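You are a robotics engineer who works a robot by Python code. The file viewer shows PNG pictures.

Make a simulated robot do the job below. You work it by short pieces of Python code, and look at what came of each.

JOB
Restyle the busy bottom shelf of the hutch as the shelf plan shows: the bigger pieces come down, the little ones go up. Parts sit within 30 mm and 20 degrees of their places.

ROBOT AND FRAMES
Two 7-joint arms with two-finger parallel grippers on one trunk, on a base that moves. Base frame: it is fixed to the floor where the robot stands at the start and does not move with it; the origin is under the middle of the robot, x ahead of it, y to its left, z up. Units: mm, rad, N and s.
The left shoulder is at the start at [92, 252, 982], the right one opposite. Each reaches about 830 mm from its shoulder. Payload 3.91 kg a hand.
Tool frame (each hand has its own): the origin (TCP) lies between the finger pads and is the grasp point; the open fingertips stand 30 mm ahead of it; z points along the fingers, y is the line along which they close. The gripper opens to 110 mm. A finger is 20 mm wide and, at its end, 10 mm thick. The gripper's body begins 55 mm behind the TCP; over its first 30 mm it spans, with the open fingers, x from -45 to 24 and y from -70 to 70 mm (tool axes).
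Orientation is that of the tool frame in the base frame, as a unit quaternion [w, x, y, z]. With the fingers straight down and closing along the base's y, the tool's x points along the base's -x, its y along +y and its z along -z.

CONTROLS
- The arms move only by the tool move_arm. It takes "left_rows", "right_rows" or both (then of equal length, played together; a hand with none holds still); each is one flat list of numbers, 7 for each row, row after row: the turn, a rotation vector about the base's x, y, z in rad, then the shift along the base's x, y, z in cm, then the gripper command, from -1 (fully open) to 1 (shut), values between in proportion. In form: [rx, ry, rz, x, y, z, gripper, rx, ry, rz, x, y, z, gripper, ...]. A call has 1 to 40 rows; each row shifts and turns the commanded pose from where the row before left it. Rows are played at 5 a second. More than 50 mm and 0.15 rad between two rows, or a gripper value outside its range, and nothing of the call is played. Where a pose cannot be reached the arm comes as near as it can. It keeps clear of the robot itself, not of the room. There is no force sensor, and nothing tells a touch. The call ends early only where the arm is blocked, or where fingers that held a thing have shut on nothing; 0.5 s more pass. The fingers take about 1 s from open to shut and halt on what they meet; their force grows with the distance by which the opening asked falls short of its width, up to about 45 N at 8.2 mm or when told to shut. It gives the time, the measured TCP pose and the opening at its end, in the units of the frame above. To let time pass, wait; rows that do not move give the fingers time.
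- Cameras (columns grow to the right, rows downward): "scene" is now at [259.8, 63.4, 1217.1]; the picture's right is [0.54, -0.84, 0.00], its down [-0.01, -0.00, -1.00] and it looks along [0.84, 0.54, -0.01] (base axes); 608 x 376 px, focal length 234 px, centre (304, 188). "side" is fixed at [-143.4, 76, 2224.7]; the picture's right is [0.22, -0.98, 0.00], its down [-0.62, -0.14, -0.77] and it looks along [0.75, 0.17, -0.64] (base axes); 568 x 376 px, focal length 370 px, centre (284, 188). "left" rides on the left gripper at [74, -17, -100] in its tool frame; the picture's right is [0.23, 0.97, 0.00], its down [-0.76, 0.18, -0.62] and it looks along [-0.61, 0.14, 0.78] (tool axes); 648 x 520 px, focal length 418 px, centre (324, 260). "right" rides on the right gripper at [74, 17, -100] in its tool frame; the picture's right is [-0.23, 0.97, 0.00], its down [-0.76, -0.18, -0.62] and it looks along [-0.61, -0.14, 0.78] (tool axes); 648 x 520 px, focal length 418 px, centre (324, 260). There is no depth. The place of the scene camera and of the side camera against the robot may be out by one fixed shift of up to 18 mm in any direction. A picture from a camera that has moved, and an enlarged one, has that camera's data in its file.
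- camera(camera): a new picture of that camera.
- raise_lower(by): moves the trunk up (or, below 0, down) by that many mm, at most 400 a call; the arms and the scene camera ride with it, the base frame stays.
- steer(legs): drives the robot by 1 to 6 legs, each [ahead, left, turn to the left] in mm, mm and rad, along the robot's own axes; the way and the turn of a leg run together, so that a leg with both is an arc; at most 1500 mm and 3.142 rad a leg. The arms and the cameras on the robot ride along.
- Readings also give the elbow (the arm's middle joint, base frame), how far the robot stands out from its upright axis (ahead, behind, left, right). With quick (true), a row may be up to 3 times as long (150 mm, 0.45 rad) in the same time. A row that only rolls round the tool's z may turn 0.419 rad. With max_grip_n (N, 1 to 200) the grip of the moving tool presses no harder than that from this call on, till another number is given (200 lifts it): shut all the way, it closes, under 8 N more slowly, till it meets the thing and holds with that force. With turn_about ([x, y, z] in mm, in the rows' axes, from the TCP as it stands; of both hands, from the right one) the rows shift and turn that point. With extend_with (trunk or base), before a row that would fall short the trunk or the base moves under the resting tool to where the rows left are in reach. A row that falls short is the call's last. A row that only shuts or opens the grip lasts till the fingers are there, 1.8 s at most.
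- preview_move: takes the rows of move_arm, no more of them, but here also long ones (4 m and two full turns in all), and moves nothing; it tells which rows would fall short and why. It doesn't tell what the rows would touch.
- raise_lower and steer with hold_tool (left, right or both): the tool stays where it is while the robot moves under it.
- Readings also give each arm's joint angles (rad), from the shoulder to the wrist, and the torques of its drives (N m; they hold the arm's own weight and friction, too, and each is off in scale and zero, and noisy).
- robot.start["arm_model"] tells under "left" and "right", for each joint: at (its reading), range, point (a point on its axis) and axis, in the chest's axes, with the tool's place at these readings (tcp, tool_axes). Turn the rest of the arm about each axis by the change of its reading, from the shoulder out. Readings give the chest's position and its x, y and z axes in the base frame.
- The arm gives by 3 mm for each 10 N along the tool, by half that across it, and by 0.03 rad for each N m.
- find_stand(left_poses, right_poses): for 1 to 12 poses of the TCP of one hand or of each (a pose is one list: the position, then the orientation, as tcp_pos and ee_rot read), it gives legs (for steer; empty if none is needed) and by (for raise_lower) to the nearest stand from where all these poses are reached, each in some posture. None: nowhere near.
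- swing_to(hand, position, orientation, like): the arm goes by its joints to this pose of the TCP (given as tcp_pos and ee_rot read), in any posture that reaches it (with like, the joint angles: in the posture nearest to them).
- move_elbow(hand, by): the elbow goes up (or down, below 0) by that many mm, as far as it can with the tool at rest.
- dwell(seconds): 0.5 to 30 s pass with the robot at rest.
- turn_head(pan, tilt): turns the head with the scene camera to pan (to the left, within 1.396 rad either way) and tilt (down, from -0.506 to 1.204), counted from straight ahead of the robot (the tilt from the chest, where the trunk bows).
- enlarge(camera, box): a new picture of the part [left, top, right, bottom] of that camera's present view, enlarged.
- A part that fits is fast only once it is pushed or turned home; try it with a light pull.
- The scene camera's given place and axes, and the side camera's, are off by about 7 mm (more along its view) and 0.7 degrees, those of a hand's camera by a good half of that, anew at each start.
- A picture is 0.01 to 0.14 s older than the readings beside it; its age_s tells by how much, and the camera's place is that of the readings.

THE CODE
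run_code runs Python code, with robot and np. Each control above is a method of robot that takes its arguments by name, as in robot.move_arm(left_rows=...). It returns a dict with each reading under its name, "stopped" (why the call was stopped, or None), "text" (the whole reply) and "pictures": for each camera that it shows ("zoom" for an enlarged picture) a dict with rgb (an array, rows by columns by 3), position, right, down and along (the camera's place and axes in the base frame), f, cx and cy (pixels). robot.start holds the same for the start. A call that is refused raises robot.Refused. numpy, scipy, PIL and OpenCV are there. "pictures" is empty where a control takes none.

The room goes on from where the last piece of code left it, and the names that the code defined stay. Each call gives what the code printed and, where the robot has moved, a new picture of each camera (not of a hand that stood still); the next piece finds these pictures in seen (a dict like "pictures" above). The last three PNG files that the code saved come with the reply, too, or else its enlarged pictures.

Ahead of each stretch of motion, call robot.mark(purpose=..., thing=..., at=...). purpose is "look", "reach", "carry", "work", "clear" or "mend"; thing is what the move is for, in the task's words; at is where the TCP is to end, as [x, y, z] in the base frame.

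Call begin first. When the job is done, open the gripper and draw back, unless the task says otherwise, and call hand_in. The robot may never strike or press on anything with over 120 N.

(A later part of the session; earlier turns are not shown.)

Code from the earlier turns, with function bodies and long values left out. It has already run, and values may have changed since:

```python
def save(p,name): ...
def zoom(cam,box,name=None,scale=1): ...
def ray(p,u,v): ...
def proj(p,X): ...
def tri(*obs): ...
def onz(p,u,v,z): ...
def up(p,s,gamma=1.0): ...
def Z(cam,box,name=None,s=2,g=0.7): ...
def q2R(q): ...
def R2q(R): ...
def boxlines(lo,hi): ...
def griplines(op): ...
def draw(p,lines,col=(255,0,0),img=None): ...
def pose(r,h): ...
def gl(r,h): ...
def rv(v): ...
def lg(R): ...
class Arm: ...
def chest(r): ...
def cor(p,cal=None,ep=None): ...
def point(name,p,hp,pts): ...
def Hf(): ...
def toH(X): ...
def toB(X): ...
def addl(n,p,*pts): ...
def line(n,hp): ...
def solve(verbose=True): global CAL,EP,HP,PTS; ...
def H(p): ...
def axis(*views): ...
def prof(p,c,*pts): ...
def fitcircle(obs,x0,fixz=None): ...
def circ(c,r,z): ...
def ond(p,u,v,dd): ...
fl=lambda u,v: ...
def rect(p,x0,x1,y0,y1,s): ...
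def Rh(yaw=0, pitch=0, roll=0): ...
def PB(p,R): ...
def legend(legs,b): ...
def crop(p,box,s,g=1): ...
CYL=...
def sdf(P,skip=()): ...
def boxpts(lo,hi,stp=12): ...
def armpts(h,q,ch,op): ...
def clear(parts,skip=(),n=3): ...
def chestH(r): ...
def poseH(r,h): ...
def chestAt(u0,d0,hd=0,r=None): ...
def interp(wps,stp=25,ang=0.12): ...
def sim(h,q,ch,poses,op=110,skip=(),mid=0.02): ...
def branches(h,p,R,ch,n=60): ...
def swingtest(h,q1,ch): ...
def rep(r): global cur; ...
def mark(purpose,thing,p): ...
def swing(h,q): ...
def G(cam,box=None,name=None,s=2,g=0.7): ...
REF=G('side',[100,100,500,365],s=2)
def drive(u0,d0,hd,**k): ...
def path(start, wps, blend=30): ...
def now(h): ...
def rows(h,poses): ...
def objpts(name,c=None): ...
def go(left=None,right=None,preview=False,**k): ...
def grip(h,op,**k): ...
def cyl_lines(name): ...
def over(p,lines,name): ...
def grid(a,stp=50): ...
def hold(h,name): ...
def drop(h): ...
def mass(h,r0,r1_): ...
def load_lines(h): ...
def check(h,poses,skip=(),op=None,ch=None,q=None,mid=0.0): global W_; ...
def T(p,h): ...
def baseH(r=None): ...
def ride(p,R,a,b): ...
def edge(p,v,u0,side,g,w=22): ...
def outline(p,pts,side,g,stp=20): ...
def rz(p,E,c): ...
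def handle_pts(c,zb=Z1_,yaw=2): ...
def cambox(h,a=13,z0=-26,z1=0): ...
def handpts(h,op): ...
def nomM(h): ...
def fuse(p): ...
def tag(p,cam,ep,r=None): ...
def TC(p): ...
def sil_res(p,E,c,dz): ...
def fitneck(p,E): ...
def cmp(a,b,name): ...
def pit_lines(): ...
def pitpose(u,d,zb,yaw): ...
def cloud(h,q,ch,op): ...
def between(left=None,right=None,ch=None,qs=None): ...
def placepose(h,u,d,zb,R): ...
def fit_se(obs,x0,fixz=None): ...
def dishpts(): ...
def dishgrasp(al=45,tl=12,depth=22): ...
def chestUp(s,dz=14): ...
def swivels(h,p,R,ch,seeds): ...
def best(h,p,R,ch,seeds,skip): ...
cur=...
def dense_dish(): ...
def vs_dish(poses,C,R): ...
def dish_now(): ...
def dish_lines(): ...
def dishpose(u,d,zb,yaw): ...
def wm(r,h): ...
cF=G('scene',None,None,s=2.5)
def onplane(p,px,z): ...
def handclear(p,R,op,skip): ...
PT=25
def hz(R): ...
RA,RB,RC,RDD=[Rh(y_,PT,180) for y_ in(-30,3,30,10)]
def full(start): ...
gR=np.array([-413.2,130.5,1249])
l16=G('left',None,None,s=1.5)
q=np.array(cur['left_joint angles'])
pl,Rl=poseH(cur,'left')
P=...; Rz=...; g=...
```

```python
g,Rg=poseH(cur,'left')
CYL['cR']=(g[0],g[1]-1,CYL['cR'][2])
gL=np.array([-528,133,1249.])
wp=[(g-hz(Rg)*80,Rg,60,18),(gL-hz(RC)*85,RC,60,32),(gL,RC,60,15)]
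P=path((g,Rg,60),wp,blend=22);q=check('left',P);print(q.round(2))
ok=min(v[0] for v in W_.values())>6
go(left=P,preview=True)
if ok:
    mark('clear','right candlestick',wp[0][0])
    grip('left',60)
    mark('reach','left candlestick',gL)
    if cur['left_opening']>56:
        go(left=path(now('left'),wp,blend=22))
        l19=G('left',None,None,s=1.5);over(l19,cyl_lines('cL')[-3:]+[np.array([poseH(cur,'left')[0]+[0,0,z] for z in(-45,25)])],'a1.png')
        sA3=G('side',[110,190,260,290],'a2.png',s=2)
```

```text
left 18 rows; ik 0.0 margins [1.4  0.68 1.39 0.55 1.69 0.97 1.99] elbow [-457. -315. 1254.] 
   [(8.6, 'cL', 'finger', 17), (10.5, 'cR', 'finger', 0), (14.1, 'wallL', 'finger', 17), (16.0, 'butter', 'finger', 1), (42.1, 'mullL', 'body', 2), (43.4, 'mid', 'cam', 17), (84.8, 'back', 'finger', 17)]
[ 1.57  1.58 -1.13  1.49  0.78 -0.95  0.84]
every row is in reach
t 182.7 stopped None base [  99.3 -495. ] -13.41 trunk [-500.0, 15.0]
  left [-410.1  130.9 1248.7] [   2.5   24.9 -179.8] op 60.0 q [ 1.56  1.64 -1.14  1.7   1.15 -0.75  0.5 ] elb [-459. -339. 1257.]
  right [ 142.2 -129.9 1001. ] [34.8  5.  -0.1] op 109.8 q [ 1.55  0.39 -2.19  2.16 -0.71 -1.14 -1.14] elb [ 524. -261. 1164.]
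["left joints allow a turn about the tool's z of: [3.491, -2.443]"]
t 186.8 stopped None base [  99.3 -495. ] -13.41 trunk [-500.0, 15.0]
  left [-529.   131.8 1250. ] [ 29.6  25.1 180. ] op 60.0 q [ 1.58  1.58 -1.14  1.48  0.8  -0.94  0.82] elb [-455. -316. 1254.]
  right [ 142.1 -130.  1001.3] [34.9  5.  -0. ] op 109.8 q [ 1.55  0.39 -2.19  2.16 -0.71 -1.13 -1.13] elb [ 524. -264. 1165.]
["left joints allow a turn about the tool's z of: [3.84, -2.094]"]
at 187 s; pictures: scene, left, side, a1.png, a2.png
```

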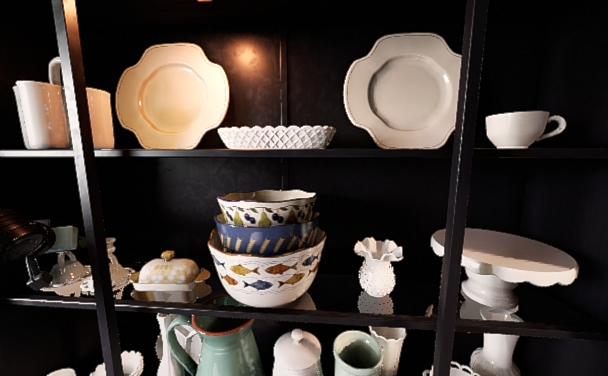

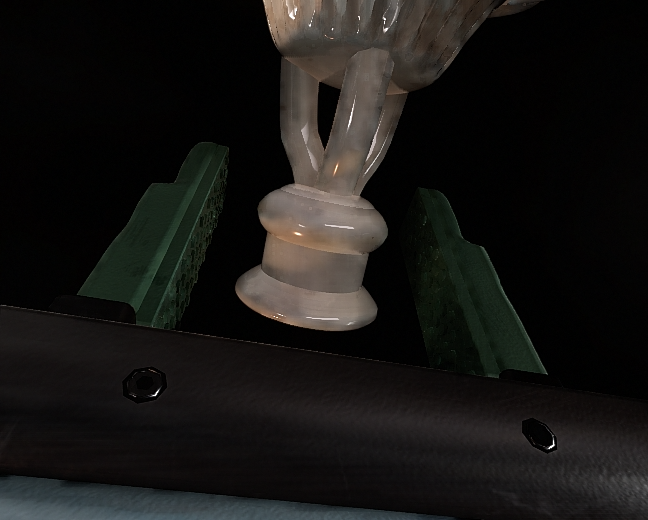

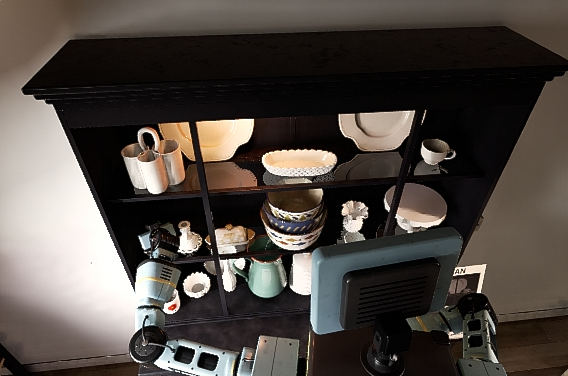

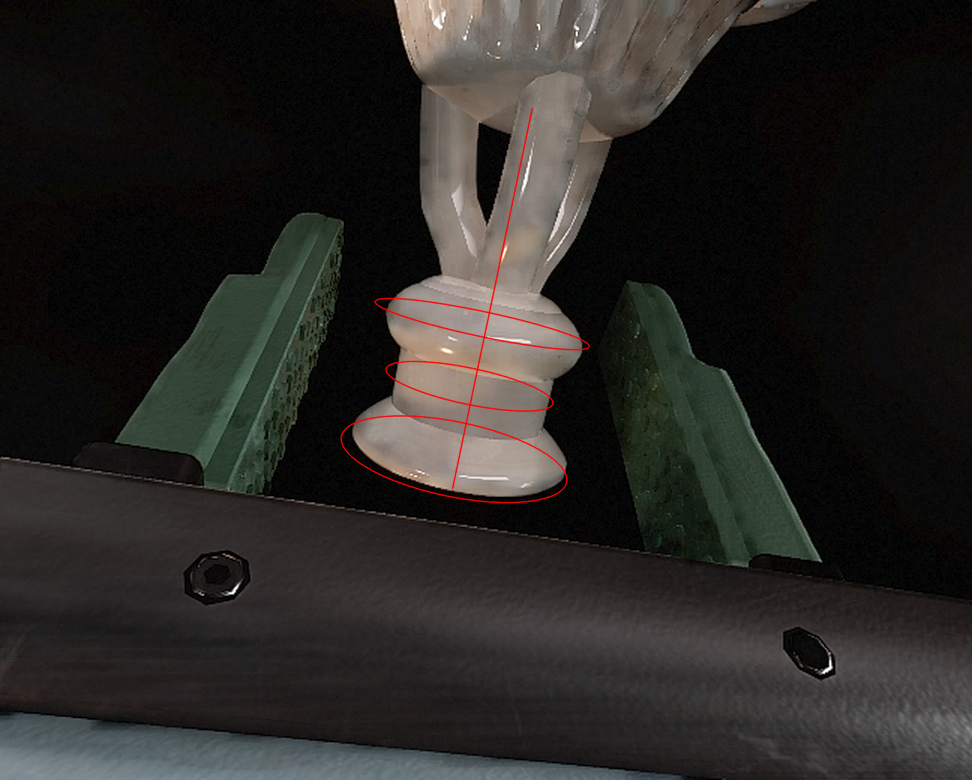

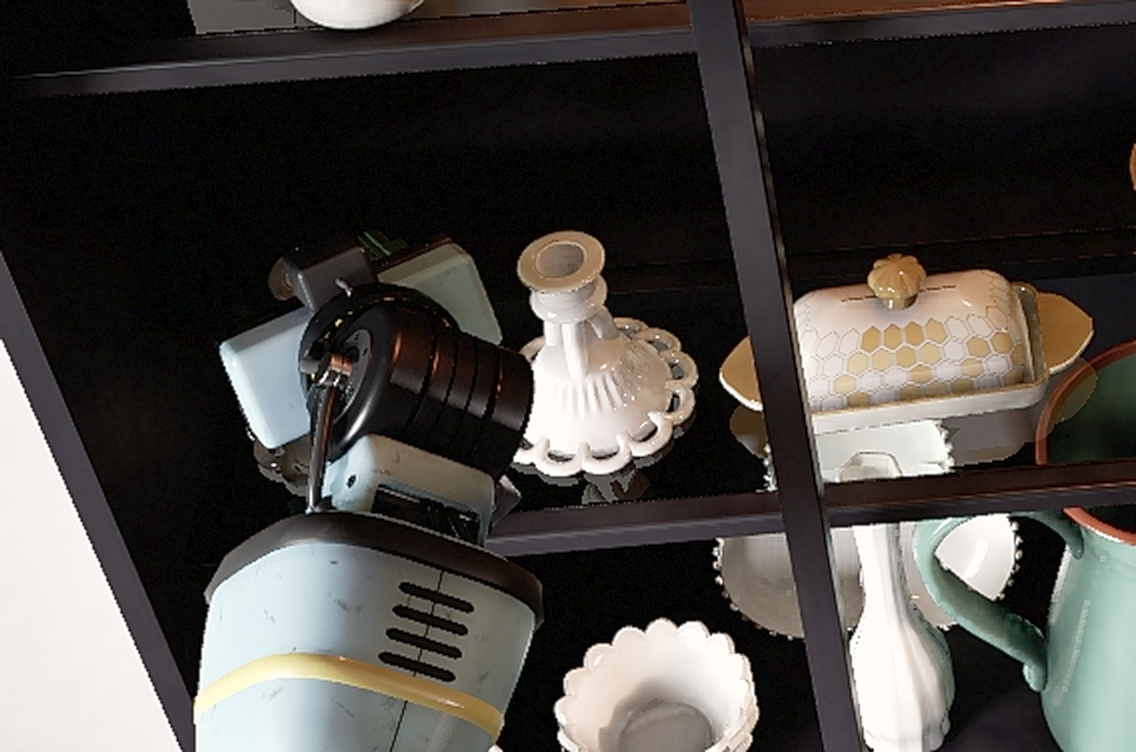

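```python
grip('left',0)
if 30<cur['left_opening']<42:
    g,Rg=poseH(cur,'left')
    mark('work','left candlestick',g)
    l20=G('left',None,None,s=1.5)
    P=path(now('left'),[(g+[0,0,5],Rg,0,5),(g+[0,0,5],Rz(-21)@Rg,0,32),(g,Rz(-21)@Rg,0,4)],blend=3)
    check('left',P,op=34,skip=('cL',))
    go(left=P);print(wm(cur,'left'))
    l21=G('left',None,None,s=1.5);cmp(l20,l21,'a1.png')
    sA4=G('side',[110,190,260,290],'a2.png',s=2)
    g,Rg=poseH(cur,'left')
    for e_,Re in(([-470,-90,1265],Rh(5,PT,180)),([-450,-100,1265],Rh(-15,PT,180)),([-430,-110,1265],Rh(-30,PT,180))):
        wp=[(g-hz(Rg)*70,Rg,60,18),(g-hz(Rg)*140+[8,0,5],Rg,80,30),(np.array(e_,float),Re,110,35)]
        P=path((g,Rg,60),wp,blend=30);q=check('left',P);print(q.round(2))
```

```text
t 188.1 stopped None base [  99.3 -495. ] -13.41 trunk [-500.0, 15.0]
  left [-528.2  132.8 1249.6] [  29.8   25.1 -180. ] op 37.3 q [ 1.58  1.57 -1.13  1.48  0.79 -0.94  0.83] elb [-455. -316. 1254.]
  right [ 142.2 -129.9 1001.2] [34.8  5.  -0.1] op 109.8 q [ 1.55  0.39 -2.19  2.16 -0.71 -1.13 -1.13] elb [ 524. -264. 1165.]
["left joints allow a turn about the tool's z of: [3.84, -2.094]"]
left 9 rows; ik 0.0001 margins [1.39 0.93 1.42 1.03 1.5  1.05 2.18] elbow [-462. -335. 1258.] 
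   [(15.9, 'wallL', 'body', 7), (24.3, 'cR', 'body', 0), (48.3, 'mid', 'cam', 0), (74.2, 'mullL', 'wrist', 0), (85.8, 'top', 'wrist', 0), (86.3, 'butter', 'body', 0), (91.6, 'back', 'finger', 0)]
t 190.2 stopped None base [  99.3 -495. ] -13.41 trunk [-500.0, 15.0]
  left [-529.5  133.2 1251.7] [  8.6  25.2 179.9] op 37.3 q [ 1.56  1.63 -1.12  1.36  1.37 -0.7   0.17] elb [-459. -334. 1258.]
  right [ 142.  -129.8 1001.3] [34.8  5.  -0.1] op 109.8 q [ 1.55  0.39 -2.19  2.16 -0.71 -1.13 -1.13] elb [ 524. -264. 1165.]
["left joints allow a turn about the tool's z of: [3.142, -2.793]"]
[ 1.03 -0.16  0.01]
left 12 rows; ik 0.0 margins [1.31 0.23 1.35 0.4  1.29 1.32 2.64] elbow [-440. -563. 1279.] 
   [(9.9, 'cL', 'finger', 0), (15.5, 'wallL', 'body', 0), (50.1, 'cR', 'body', 0), (57.8, 'mid', 'cam', 0), (101.8, 'back', 'finger', 0), (112.3, 'mullL', 'finger', 11), (112.4, 'top', 'wrist', 0)]
[ 1.66  2.34 -1.22  2.12  1.58 -0.65  0.22]
left 13 rows; ik 0.0001 margins [1.12 0.27 1.28 0.52 0.8  1.16 2.59] elbow [-446. -552. 1239.] 
   [(9.9, 'cL', 'finger', 0), (15.5, 'wallL', 'body', 0), (50.2, 'cR', 'body', 0), (58.0, 'mid', 'cam', 0), (102.1, 'back', 'finger', 0), (104.5, 'mullL', 'finger', 9), (112.6, 'top', 'wrist', 0)]
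[ 1.84  2.3  -1.28  1.99  2.07 -0.84 -0.42]
left 16 rows; ik 0.0001 margins [1.02 0.32 1.25 0.6  0.6  0.95 2.32] elbow [-452. -534. 1220.] 
   [(9.9, 'cL', 'finger', 0), (15.5, 'wallL', 'body', 0), (50.1, 'cR', 'body', 0), (57.8, 'mid', 'cam', 0), (100.1, 'mullL', 'finger', 11), (101.8, 'back', 'finger', 0), (112.4, 'top', 'wrist', 0)]
[ 1.95  2.25 -1.31  1.9   2.26 -1.06 -0.68]
at 190 s; pictures: scene, left, side, a1.png, a2.png
```

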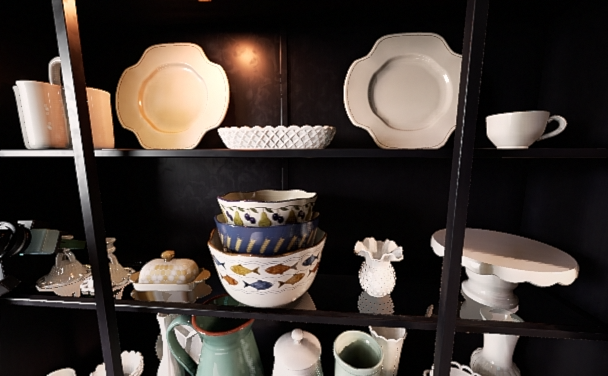

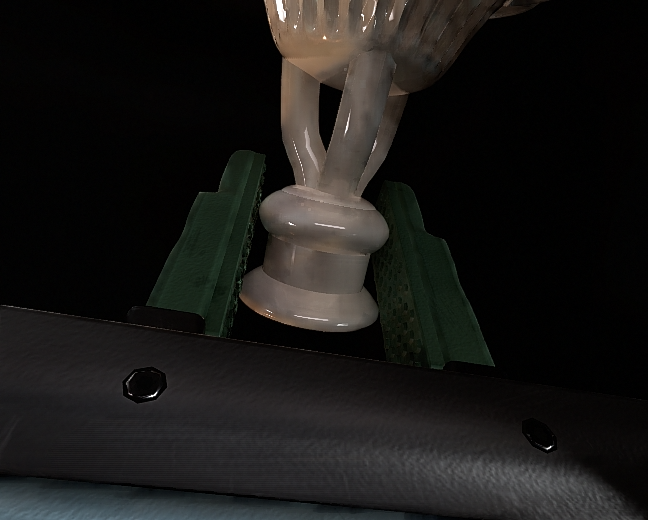

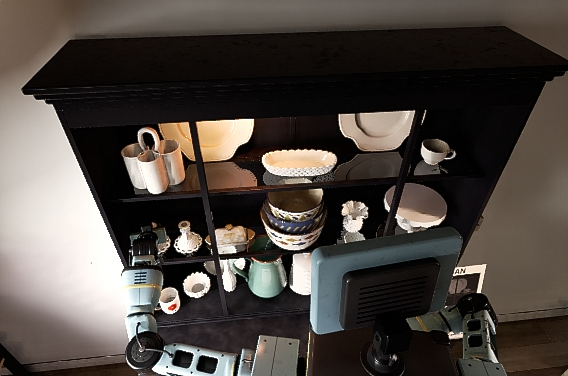

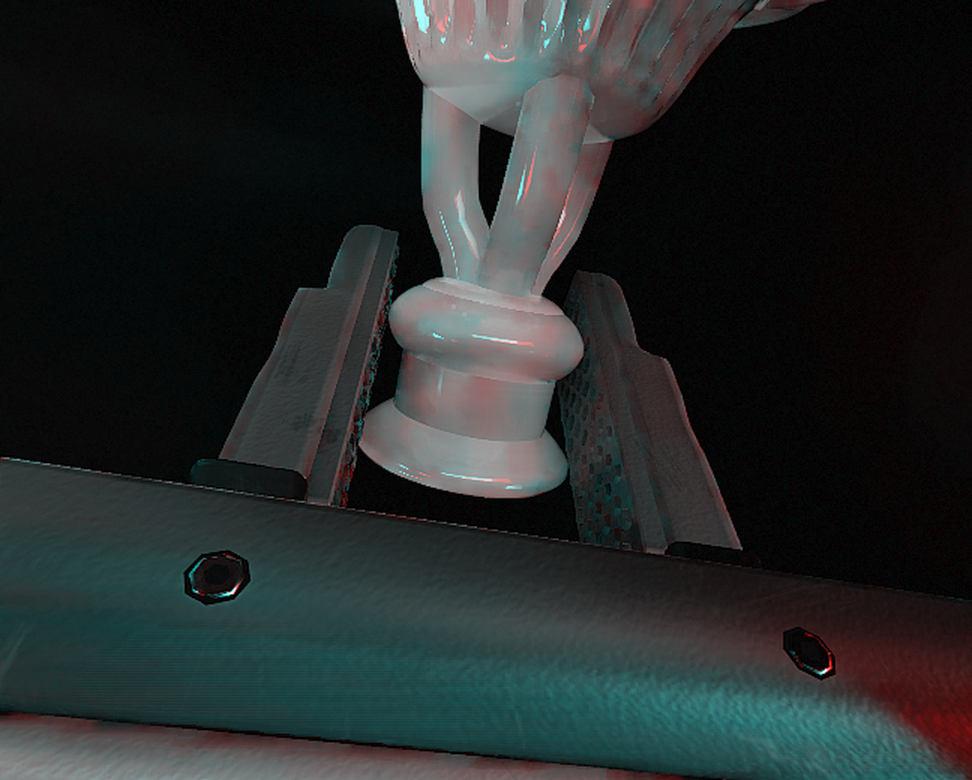

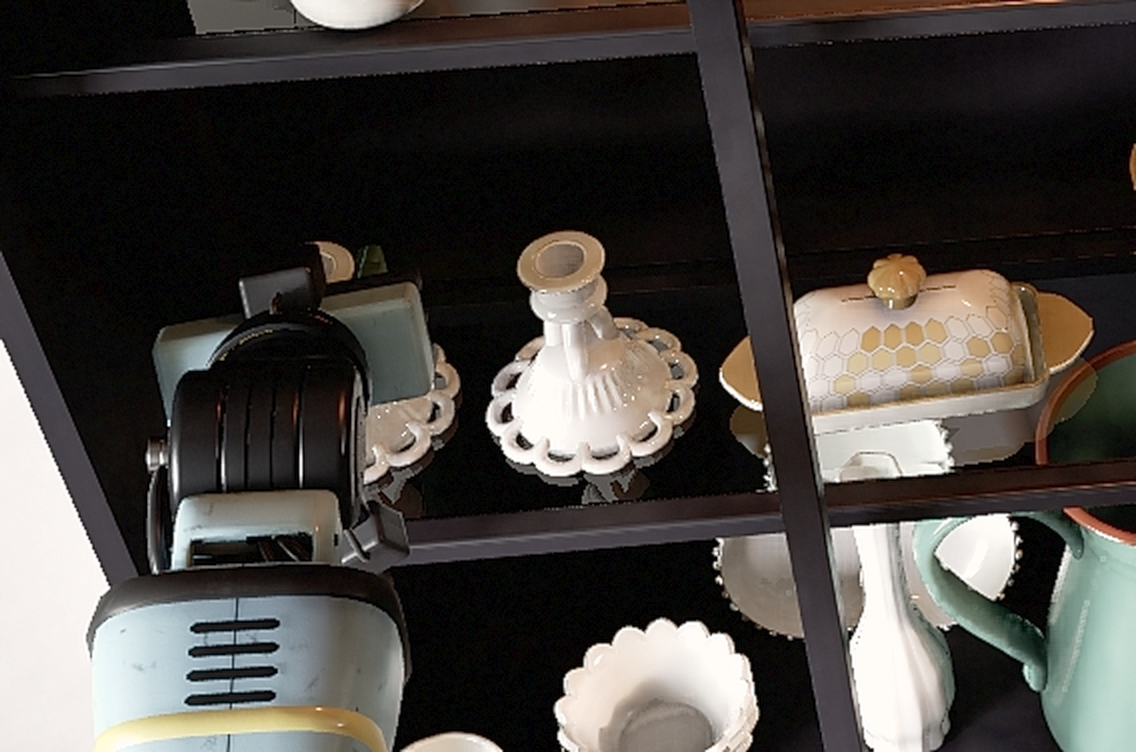

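```python
g,Rg=poseH(cur,'left');g=g-[0,0,2.0]
go(left=[(g,Rg,0)])
e_=np.array([-465,-110,1265.]);mark('clear','left candlestick',e_)
grip('left',60)
if cur['left_opening']>56:
    g,Rg=poseH(cur,'left')
    wp=[(g-hz(Rg)*70,Rg,60,18),(g-hz(Rg)*140+[8,0,5],Rg,80,30),(e_,Rh(-5,PT,180),110,35)]
    P=path(now('left'),wp,blend=30);q=check('left',P)
    go(left=P)
sA5=G('side',[110,190,260,290],'a1.png',s=2)
sF=G('side',[100,100,500,365],None,s=2);cmp(REF,sF,'a2.png')
cF2=G('scene',None,None,s=2.5);cmp(cF,cF2,'a3.png')
```

```text
t 190.5 stopped None base [  99.3 -495. ] -13.41 trunk [-500.0, 15.0]
  left [-529.4  132.9 1251.6] [  8.6  25.1 179.9] op 37.3 q [ 1.56  1.63 -1.13  1.36  1.37 -0.69  0.17] elb [-459. -334. 1258.]
  right [ 142.3 -130.1 1001.4] [34.9  5.  -0. ] op 109.8 q [ 1.55  0.39 -2.19  2.16 -0.71 -1.13 -1.13] elb [ 524. -264. 1165.]
["left joints allow a turn about the tool's z of: [3.142, -2.793]"]
t 191.3 stopped None base [  99.3 -495. ] -13.41 trunk [-500.0, 15.0]
  left [-528.8  132.  1248.5] [  8.6  25.1 179.9] op 60.1 q [ 1.56  1.64 -1.13  1.36  1.37 -0.68  0.18] elb [-464. -333. 1257.]
  right [ 142.1 -130.  1001.2] [34.9  5.  -0. ] op 109.8 q [ 1.55  0.39 -2.19  2.16 -0.71 -1.13 -1.13] elb [ 524. -264. 1165.]
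["left joints allow a turn about the tool's z of: [3.142, -2.793]"]
left 13 rows; ik 0.0001 margins [1.2  0.2  1.31 0.45 0.96 1.27 2.64] elbow [-436. -573. 1254.] 
   [(10.2, 'cL', 'finger', 0), (16.2, 'wallL', 'body', 0), (49.1, 'cR', 'body', 0), (55.8, 'mid', 'cam', 0), (102.6, 'back', 'finger', 0), (115.5, 'top', 'wrist', 0), (116.6, 'mullL', 'finger', 9)]
t 195.0 stopped None base [  99.3 -495. ] -13.41 trunk [-500.0, 15.0]
  left [-465.7 -108.  1265.2] [  -4.7   25.1 -179.9] op 108.3 q [ 1.81  2.35 -1.26  2.06  1.86 -0.77 -0.16] elb [-437. -568. 1246.]
  right [ 142.2 -129.9 1001.2] [34.8  5.  -0.1] op 109.8 q [ 1.55  0.39 -2.19  2.16 -0.71 -1.13 -1.13] elb [ 524. -264. 1165.]
["left joints allow a turn about the tool's z of: [2.793, -3.84]"]
at 195 s; pictures: scene, left, side, a1.png, a2.png, a3.png
```

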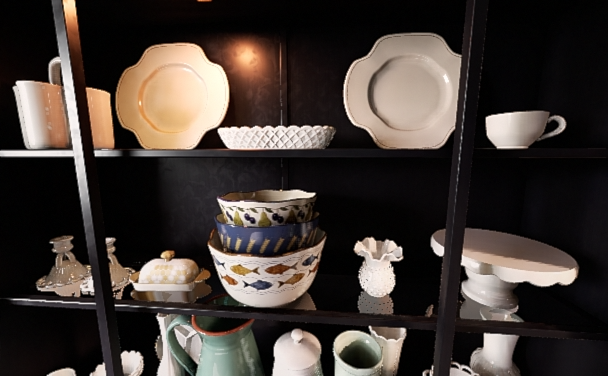

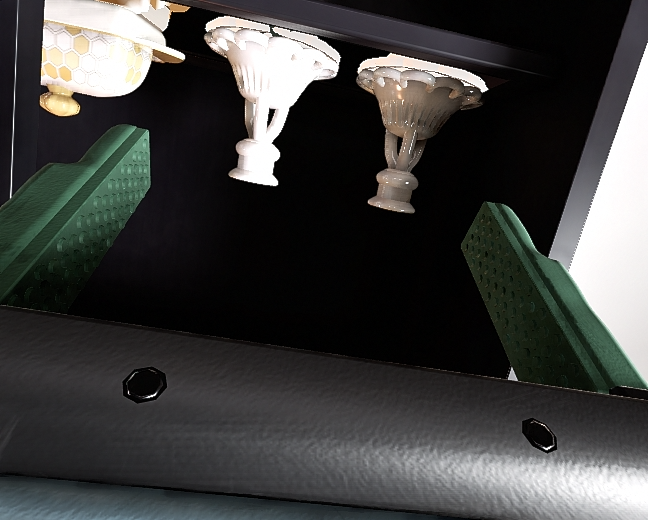

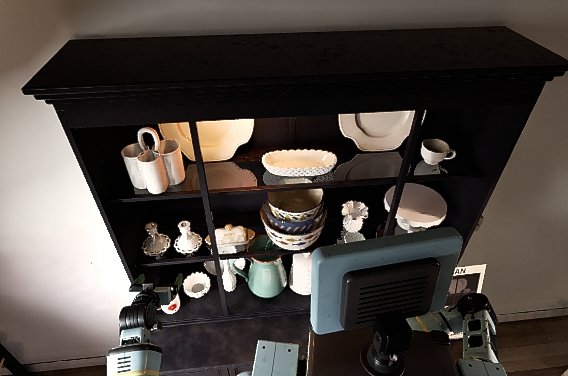

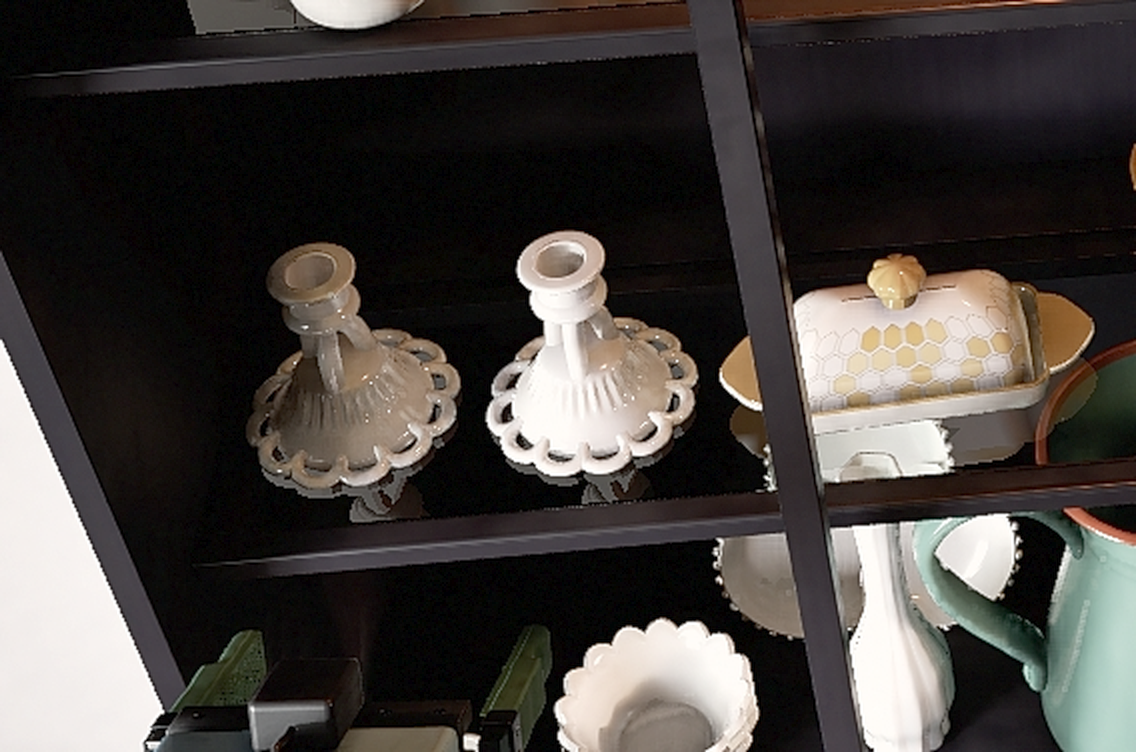

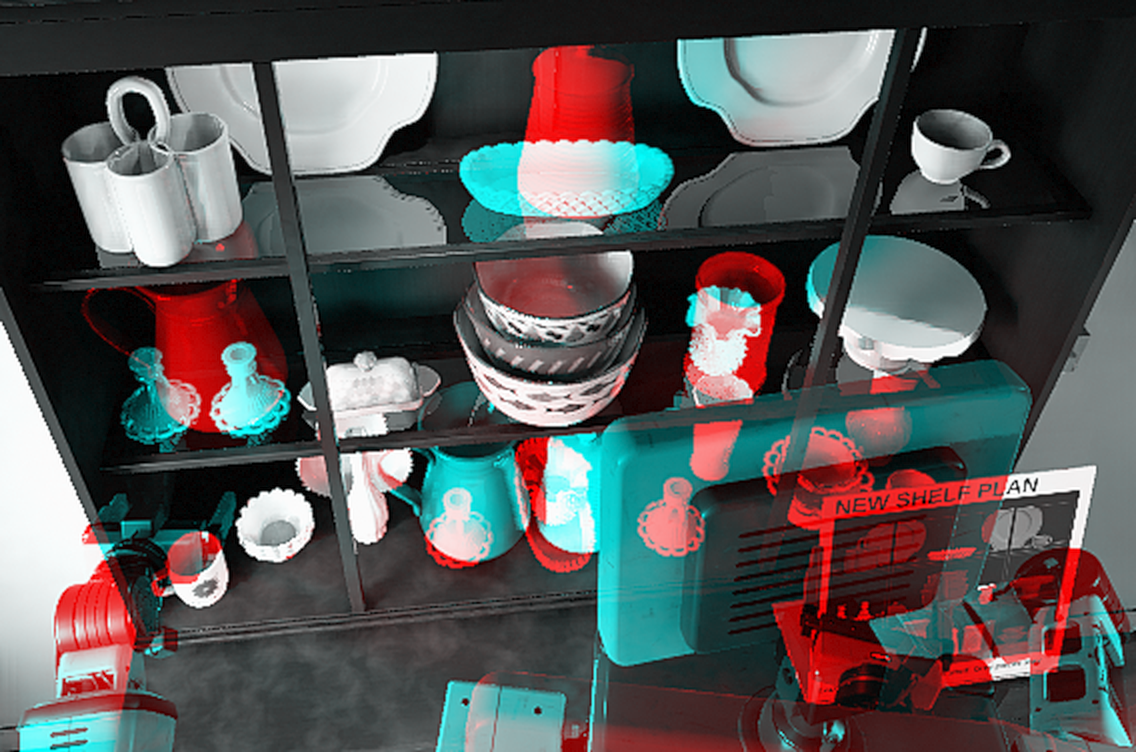

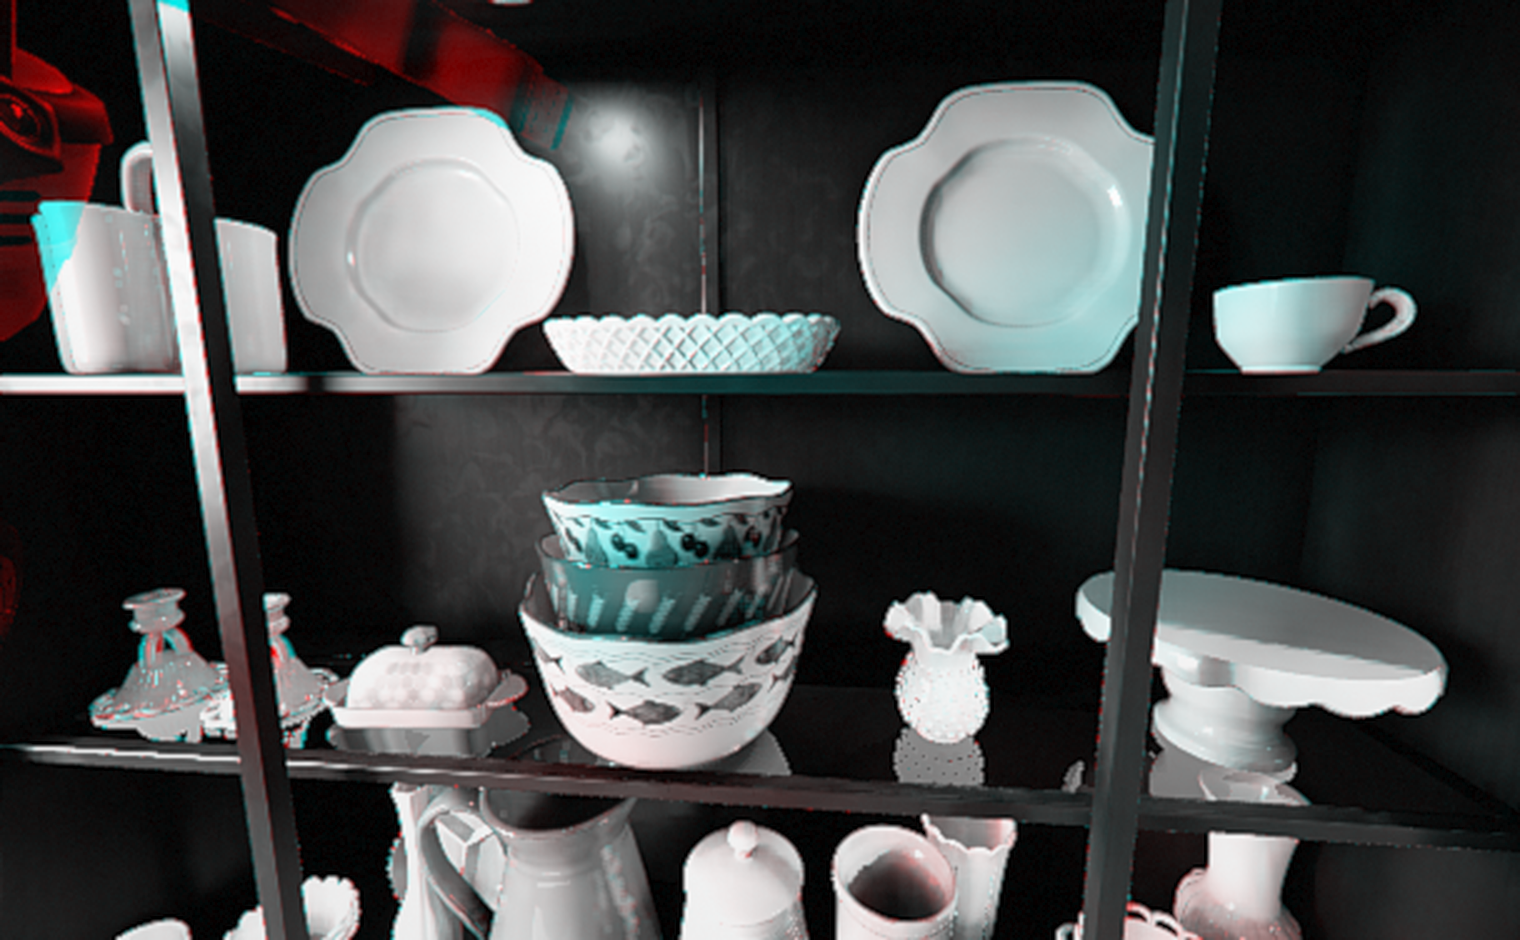

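Request:
hand_in()

```text
Handed in.
```

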